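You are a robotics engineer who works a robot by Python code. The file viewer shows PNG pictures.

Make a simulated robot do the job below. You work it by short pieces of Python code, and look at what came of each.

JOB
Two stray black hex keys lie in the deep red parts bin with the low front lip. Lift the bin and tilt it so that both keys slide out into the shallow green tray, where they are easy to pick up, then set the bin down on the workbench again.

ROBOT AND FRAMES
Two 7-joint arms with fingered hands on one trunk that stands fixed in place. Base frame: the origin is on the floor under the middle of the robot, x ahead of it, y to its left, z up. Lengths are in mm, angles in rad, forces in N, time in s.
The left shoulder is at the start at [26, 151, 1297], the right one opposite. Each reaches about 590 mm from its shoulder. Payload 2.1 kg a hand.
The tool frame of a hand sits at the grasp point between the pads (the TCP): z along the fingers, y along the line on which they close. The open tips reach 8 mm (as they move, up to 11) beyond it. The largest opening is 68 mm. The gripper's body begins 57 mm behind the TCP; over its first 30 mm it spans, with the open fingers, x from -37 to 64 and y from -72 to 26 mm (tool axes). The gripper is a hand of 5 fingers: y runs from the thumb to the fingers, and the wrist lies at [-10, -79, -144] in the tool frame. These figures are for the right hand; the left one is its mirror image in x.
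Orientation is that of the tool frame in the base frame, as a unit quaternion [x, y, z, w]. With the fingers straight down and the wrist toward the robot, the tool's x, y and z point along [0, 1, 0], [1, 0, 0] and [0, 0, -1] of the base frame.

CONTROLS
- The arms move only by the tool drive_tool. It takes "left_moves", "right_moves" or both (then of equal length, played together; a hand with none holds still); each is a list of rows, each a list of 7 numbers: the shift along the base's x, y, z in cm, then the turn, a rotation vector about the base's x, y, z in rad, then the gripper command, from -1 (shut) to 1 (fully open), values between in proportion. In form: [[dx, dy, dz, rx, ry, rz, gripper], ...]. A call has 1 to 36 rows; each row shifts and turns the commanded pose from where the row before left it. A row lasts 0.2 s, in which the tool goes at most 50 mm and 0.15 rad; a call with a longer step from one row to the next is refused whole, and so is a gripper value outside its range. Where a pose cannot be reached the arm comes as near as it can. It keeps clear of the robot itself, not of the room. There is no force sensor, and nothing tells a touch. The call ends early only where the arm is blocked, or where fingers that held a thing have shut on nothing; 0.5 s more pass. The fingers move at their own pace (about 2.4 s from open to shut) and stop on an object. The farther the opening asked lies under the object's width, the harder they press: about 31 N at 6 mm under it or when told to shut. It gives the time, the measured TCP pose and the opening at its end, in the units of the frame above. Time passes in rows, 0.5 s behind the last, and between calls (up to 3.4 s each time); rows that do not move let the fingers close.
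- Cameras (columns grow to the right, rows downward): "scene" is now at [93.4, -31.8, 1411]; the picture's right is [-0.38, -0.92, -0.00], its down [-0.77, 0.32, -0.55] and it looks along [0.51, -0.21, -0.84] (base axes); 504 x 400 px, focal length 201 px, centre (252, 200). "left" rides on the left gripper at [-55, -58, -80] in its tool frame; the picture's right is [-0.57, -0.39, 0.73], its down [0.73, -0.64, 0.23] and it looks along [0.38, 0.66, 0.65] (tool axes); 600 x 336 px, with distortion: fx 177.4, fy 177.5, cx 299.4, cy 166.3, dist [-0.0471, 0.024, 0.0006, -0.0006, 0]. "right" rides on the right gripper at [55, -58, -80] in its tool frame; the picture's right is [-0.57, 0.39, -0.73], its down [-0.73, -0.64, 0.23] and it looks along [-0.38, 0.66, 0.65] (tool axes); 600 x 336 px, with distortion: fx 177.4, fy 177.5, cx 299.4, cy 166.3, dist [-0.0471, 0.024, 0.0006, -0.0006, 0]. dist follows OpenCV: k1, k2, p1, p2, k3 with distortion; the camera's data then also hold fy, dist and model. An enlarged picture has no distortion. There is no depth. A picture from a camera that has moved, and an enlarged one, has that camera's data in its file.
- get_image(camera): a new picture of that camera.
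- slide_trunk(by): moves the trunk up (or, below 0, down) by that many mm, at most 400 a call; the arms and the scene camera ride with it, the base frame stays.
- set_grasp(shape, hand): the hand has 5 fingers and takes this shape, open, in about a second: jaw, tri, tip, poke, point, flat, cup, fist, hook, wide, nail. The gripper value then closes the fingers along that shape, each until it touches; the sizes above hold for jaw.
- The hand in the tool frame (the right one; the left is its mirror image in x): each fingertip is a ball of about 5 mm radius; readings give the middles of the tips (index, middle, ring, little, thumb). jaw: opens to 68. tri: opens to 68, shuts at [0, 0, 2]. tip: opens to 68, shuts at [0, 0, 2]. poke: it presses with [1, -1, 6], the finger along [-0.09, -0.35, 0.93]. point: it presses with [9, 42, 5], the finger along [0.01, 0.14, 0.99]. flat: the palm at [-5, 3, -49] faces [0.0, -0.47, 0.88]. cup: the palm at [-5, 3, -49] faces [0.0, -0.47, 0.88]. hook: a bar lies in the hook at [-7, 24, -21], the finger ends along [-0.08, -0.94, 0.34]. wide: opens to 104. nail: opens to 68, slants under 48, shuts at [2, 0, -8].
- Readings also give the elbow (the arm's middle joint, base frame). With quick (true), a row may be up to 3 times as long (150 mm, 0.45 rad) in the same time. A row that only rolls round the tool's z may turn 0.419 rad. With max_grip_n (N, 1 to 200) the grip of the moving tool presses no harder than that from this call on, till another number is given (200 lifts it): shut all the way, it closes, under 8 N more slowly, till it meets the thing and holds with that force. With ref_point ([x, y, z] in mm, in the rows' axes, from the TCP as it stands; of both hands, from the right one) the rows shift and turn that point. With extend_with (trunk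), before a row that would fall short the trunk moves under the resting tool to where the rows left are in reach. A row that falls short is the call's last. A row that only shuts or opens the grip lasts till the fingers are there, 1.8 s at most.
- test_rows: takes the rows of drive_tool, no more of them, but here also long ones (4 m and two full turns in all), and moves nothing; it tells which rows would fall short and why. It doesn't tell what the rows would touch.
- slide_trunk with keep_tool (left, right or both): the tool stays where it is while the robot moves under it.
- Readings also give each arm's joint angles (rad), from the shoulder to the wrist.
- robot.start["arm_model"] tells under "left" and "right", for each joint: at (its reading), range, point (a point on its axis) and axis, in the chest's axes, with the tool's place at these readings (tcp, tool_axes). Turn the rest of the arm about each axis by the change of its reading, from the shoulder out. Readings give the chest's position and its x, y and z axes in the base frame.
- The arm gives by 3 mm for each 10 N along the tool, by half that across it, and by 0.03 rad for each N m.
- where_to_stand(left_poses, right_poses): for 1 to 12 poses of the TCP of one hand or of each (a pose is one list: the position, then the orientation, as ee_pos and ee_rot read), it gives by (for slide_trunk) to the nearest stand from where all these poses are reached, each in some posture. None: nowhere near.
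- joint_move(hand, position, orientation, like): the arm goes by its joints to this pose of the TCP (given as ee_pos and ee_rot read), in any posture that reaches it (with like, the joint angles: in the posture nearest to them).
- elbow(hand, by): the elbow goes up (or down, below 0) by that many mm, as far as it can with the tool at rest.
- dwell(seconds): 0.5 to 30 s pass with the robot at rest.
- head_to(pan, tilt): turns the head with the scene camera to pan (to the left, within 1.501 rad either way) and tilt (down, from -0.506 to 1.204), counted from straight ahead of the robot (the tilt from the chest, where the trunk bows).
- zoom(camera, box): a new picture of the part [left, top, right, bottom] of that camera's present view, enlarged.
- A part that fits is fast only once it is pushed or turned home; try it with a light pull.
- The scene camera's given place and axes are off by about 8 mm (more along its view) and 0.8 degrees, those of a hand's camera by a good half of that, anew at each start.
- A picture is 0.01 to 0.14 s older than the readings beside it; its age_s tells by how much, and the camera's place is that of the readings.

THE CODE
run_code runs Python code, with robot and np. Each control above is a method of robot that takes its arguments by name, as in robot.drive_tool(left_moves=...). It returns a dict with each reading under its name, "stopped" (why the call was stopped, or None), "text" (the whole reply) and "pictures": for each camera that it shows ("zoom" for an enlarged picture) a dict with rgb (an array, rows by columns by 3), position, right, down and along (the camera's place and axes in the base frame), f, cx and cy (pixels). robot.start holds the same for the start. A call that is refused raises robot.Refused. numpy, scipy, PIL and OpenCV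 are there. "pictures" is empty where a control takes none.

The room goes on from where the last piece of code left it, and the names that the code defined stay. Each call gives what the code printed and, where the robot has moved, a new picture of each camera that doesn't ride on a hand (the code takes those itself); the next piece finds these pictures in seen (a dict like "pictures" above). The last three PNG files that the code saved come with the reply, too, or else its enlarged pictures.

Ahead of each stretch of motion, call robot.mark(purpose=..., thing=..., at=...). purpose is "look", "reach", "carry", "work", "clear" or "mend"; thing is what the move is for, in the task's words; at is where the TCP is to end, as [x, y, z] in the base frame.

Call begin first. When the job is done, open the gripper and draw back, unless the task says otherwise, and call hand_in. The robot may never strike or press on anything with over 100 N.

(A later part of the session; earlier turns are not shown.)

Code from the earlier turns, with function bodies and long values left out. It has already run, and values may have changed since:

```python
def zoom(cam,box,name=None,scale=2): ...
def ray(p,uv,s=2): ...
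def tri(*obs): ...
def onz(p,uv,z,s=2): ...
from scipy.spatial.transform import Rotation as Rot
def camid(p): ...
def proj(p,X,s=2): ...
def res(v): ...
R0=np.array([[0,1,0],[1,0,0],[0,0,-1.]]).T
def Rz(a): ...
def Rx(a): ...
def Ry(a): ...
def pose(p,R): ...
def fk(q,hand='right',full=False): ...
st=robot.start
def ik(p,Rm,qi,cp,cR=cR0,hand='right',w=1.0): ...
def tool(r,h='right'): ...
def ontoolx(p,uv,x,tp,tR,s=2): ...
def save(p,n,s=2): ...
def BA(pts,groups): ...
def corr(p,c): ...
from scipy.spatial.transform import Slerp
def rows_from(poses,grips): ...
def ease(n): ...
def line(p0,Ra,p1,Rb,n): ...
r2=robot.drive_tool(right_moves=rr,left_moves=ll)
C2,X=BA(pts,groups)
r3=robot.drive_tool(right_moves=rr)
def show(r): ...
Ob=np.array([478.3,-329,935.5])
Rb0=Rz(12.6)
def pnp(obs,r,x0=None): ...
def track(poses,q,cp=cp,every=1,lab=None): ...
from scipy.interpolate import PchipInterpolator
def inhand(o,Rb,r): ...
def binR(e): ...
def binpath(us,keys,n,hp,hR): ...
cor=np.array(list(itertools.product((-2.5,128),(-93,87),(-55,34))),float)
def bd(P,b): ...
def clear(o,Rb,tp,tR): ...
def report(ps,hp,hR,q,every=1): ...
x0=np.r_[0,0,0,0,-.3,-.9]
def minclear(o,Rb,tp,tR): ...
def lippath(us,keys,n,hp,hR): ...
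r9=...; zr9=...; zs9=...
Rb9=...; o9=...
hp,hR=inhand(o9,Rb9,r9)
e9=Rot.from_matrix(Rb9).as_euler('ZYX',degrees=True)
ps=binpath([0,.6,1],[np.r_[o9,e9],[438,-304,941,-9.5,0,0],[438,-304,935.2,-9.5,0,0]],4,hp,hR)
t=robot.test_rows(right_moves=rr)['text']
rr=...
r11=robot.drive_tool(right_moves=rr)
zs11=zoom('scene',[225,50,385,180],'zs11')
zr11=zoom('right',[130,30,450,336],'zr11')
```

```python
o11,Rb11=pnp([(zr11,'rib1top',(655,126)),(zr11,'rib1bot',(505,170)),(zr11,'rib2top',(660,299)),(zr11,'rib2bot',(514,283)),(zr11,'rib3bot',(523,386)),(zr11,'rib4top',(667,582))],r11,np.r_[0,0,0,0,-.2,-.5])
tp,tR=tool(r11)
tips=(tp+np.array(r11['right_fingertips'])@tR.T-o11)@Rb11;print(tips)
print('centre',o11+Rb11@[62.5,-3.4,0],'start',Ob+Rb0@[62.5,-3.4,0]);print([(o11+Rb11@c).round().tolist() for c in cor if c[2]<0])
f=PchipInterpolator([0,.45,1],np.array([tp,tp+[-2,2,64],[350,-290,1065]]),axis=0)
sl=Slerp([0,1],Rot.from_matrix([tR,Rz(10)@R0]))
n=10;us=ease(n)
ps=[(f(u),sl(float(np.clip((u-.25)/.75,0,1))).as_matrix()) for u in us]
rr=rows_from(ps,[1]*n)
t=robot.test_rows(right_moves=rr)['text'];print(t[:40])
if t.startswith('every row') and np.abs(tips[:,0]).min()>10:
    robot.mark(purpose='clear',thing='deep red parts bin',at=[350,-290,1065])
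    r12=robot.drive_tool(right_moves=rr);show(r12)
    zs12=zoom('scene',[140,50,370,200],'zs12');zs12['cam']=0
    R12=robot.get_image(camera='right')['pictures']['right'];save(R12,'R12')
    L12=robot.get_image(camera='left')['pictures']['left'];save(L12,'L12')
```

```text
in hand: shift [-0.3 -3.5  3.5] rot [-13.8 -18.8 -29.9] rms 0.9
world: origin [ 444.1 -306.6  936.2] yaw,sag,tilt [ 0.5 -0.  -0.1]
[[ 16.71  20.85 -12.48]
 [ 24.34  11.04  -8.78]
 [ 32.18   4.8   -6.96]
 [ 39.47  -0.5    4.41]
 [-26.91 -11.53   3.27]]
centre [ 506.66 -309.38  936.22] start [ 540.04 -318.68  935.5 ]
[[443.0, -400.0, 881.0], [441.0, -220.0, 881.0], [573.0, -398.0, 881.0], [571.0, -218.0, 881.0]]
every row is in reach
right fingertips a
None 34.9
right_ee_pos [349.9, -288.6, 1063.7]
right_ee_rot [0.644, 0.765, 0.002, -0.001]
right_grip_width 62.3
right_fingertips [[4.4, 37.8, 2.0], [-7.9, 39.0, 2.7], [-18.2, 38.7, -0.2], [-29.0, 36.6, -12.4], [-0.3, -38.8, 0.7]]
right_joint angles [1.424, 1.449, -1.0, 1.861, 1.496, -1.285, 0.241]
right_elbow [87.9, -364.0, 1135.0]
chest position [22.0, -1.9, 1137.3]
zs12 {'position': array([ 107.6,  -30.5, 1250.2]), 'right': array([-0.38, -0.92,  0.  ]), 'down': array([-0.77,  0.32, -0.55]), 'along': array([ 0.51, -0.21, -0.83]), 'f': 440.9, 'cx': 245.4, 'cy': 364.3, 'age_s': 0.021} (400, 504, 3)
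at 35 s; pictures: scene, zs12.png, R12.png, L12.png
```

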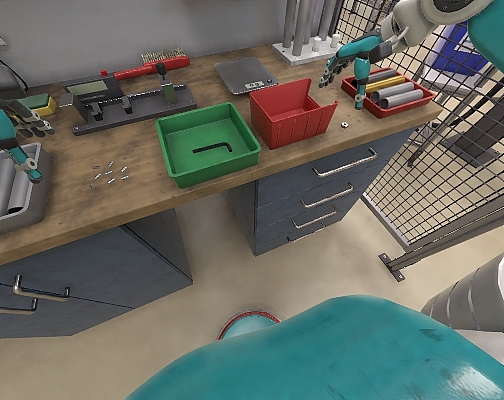

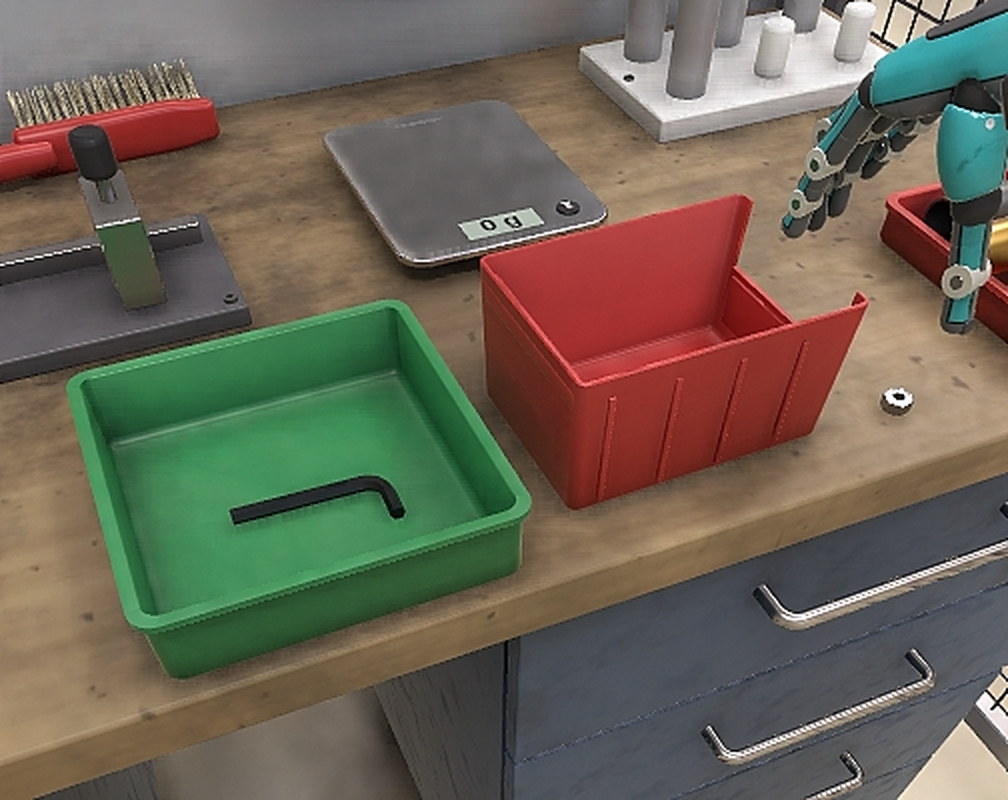

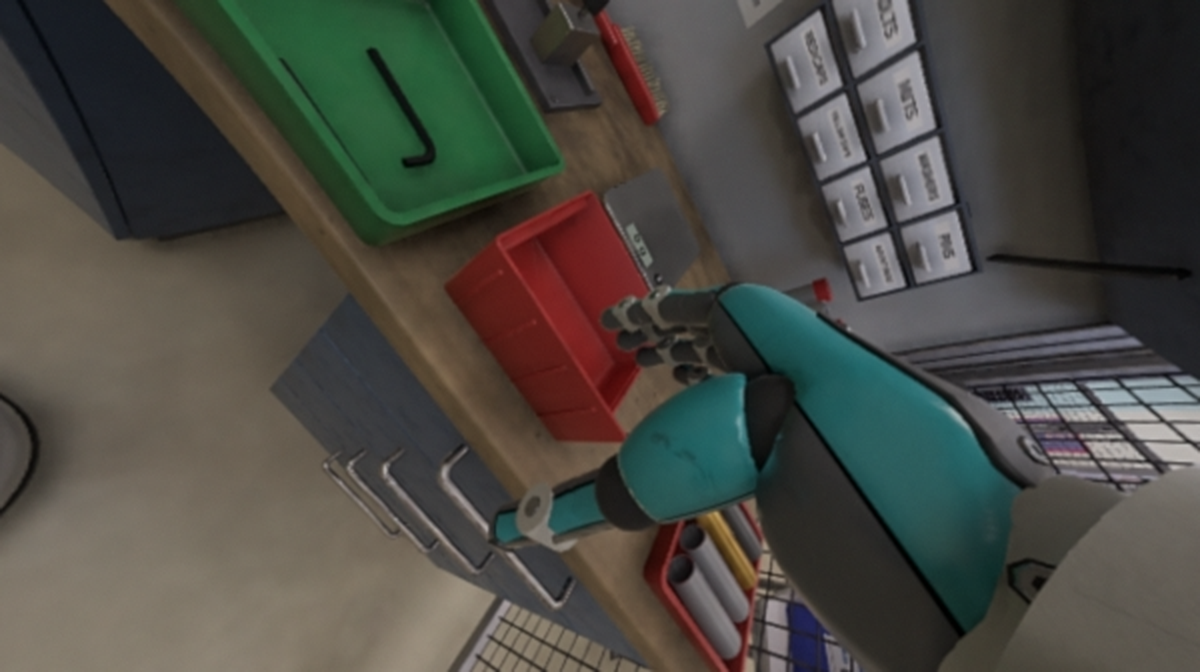

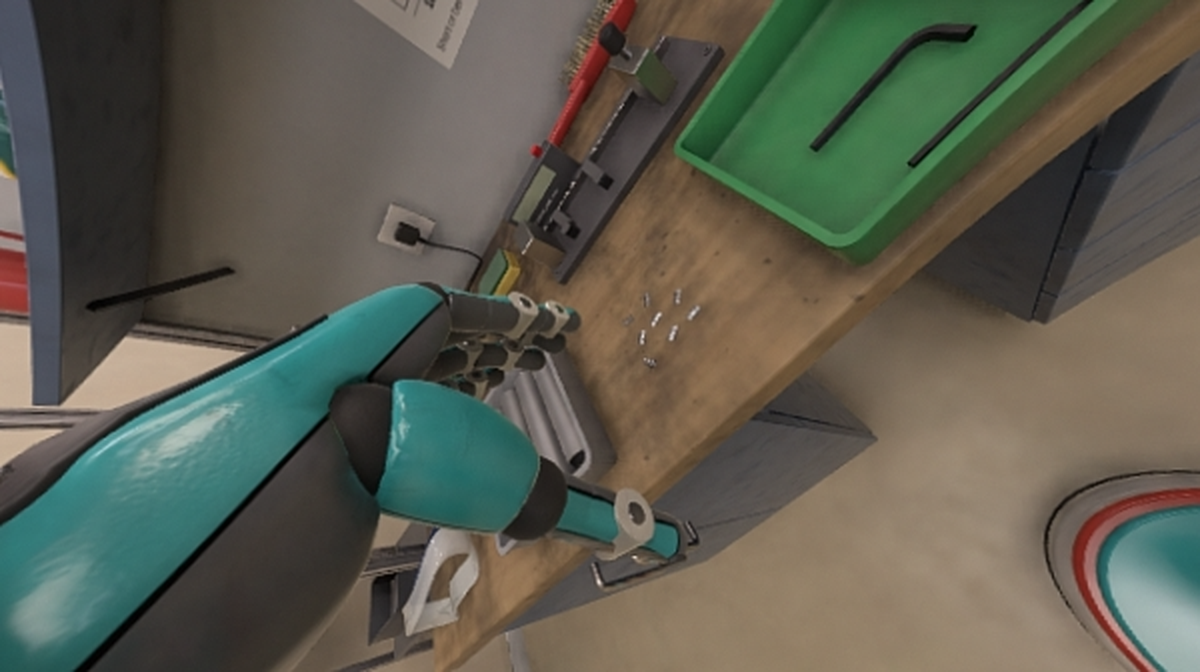

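```python
a=zoom('left',[330,0,600,140],'a');b=zoom('right',[110,10,250,130],'b');c=zoom('scene',[148,92,268,195],'c')
import cv2
def und(p,uv):
    Km=np.array([[p['f'],0,p['cx']],[0,p['fy'],p['cy']],[0,0,1]]);return cv2.undistortPoints(np.array([[uv]],float)/2,Km,np.array(p['dist']),P=Km)[0,0]*2
Lc=corr(L12,C2[2]);Rc=corr(R12,C2[1])
print('thin tip',tri((Lc,und(L12,(912,162))),(Rc,und(R12,(280,60)))))
print('thick tip',tri((Lc,und(L12,(815,147))),(Rc,und(R12,(371,50)))))
for uv in((912,162),(1000,82),(1075,11)):print(onz(Lc,und(L12,uv),889))
```

```text
a {'position': array([ 291.4,   64.7, 1171.5]), 'right': array([-0.39, -0.56, -0.73]), 'down': array([-0.64,  0.73, -0.23]), 'along': array([ 0.66,  0.38, -0.65]), 'f': 406.2, 'cx': -65.5, 'cy': 390.2, 'age_s': 0.018} (332, 600, 3)
b {'position': array([ 283.2, -243.7, 1144.3]), 'right': array([ 0.48, -0.49,  0.73]), 'down': array([-0.51, -0.83, -0.23]), 'along': array([ 0.72, -0.26, -0.65]), 'f': 476.4, 'cx': 626.0, 'cy': 429.6, 'age_s': 0.024} (332, 600, 3)
c {'position': array([ 107.6,  -30.5, 1250.2]), 'right': array([-0.38, -0.92,  0.  ]), 'down': array([-0.77,  0.32, -0.55]), 'along': array([ 0.51, -0.21, -0.83]), 'f': 781.5, 'cx': 422.9, 'cy': 419.4, 'age_s': 0.021} (400, 504, 3)
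thin tip (array([438.5 , -50.39, 888.69]), array([1.02, 1.02]))
thick tip (array([508.82, -38.55, 889.02]), array([0.73, 0.73]))
[439.48 -50.52 889.  ]
[ 436.8  -102.12  889.  ]
[ 437.62 -135.58  889.  ]
at 35 s; pictures: a.png, b.png, c.png
```

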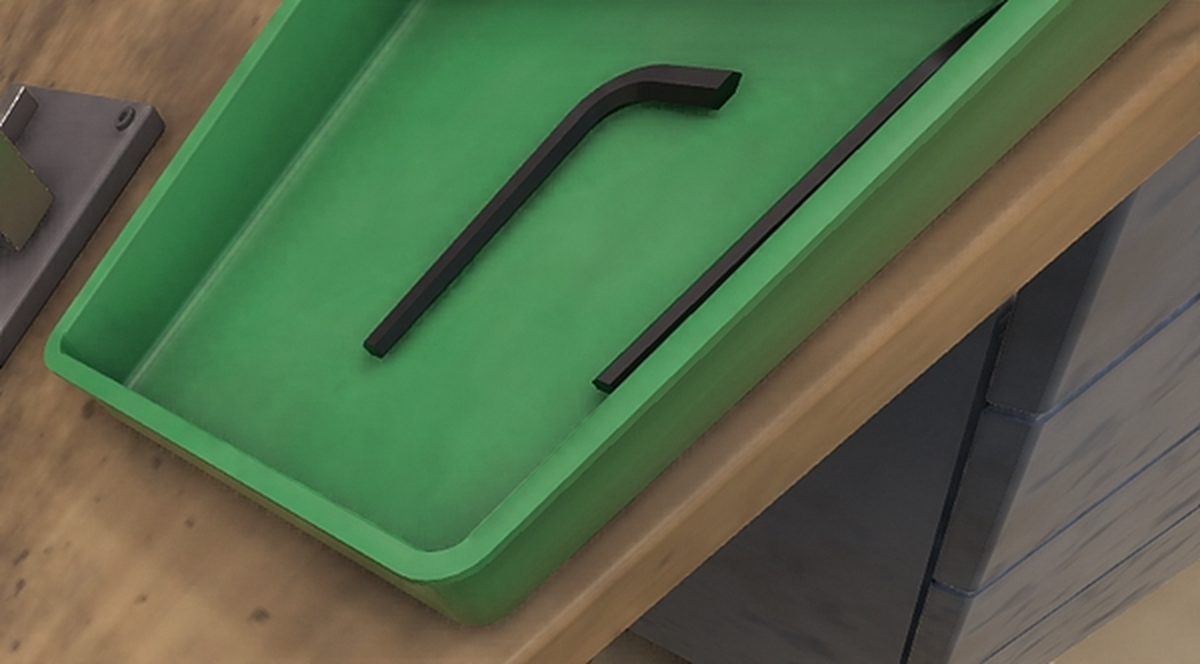

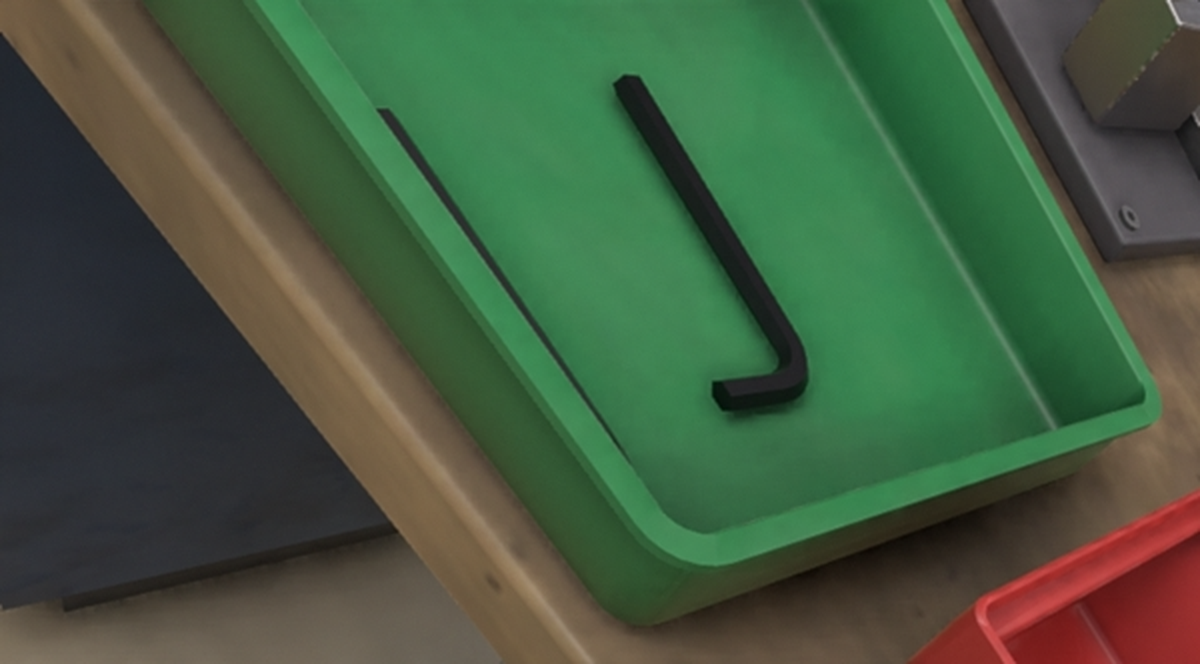

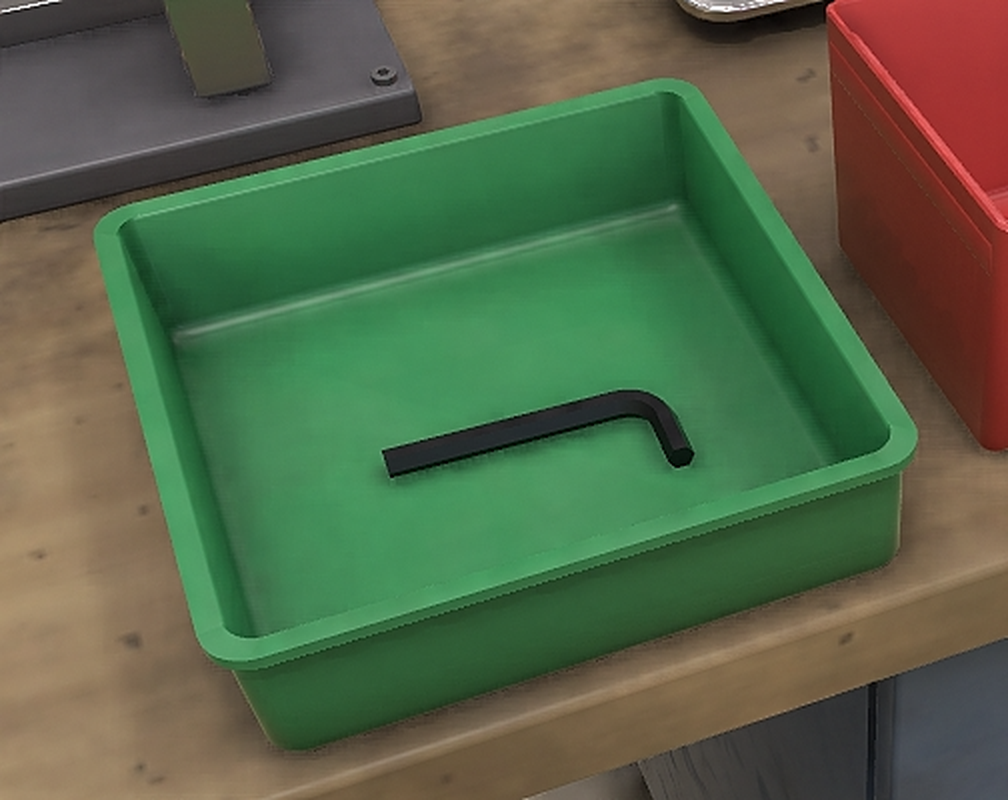

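Request:
hand_in()

```text
Handed in.
```

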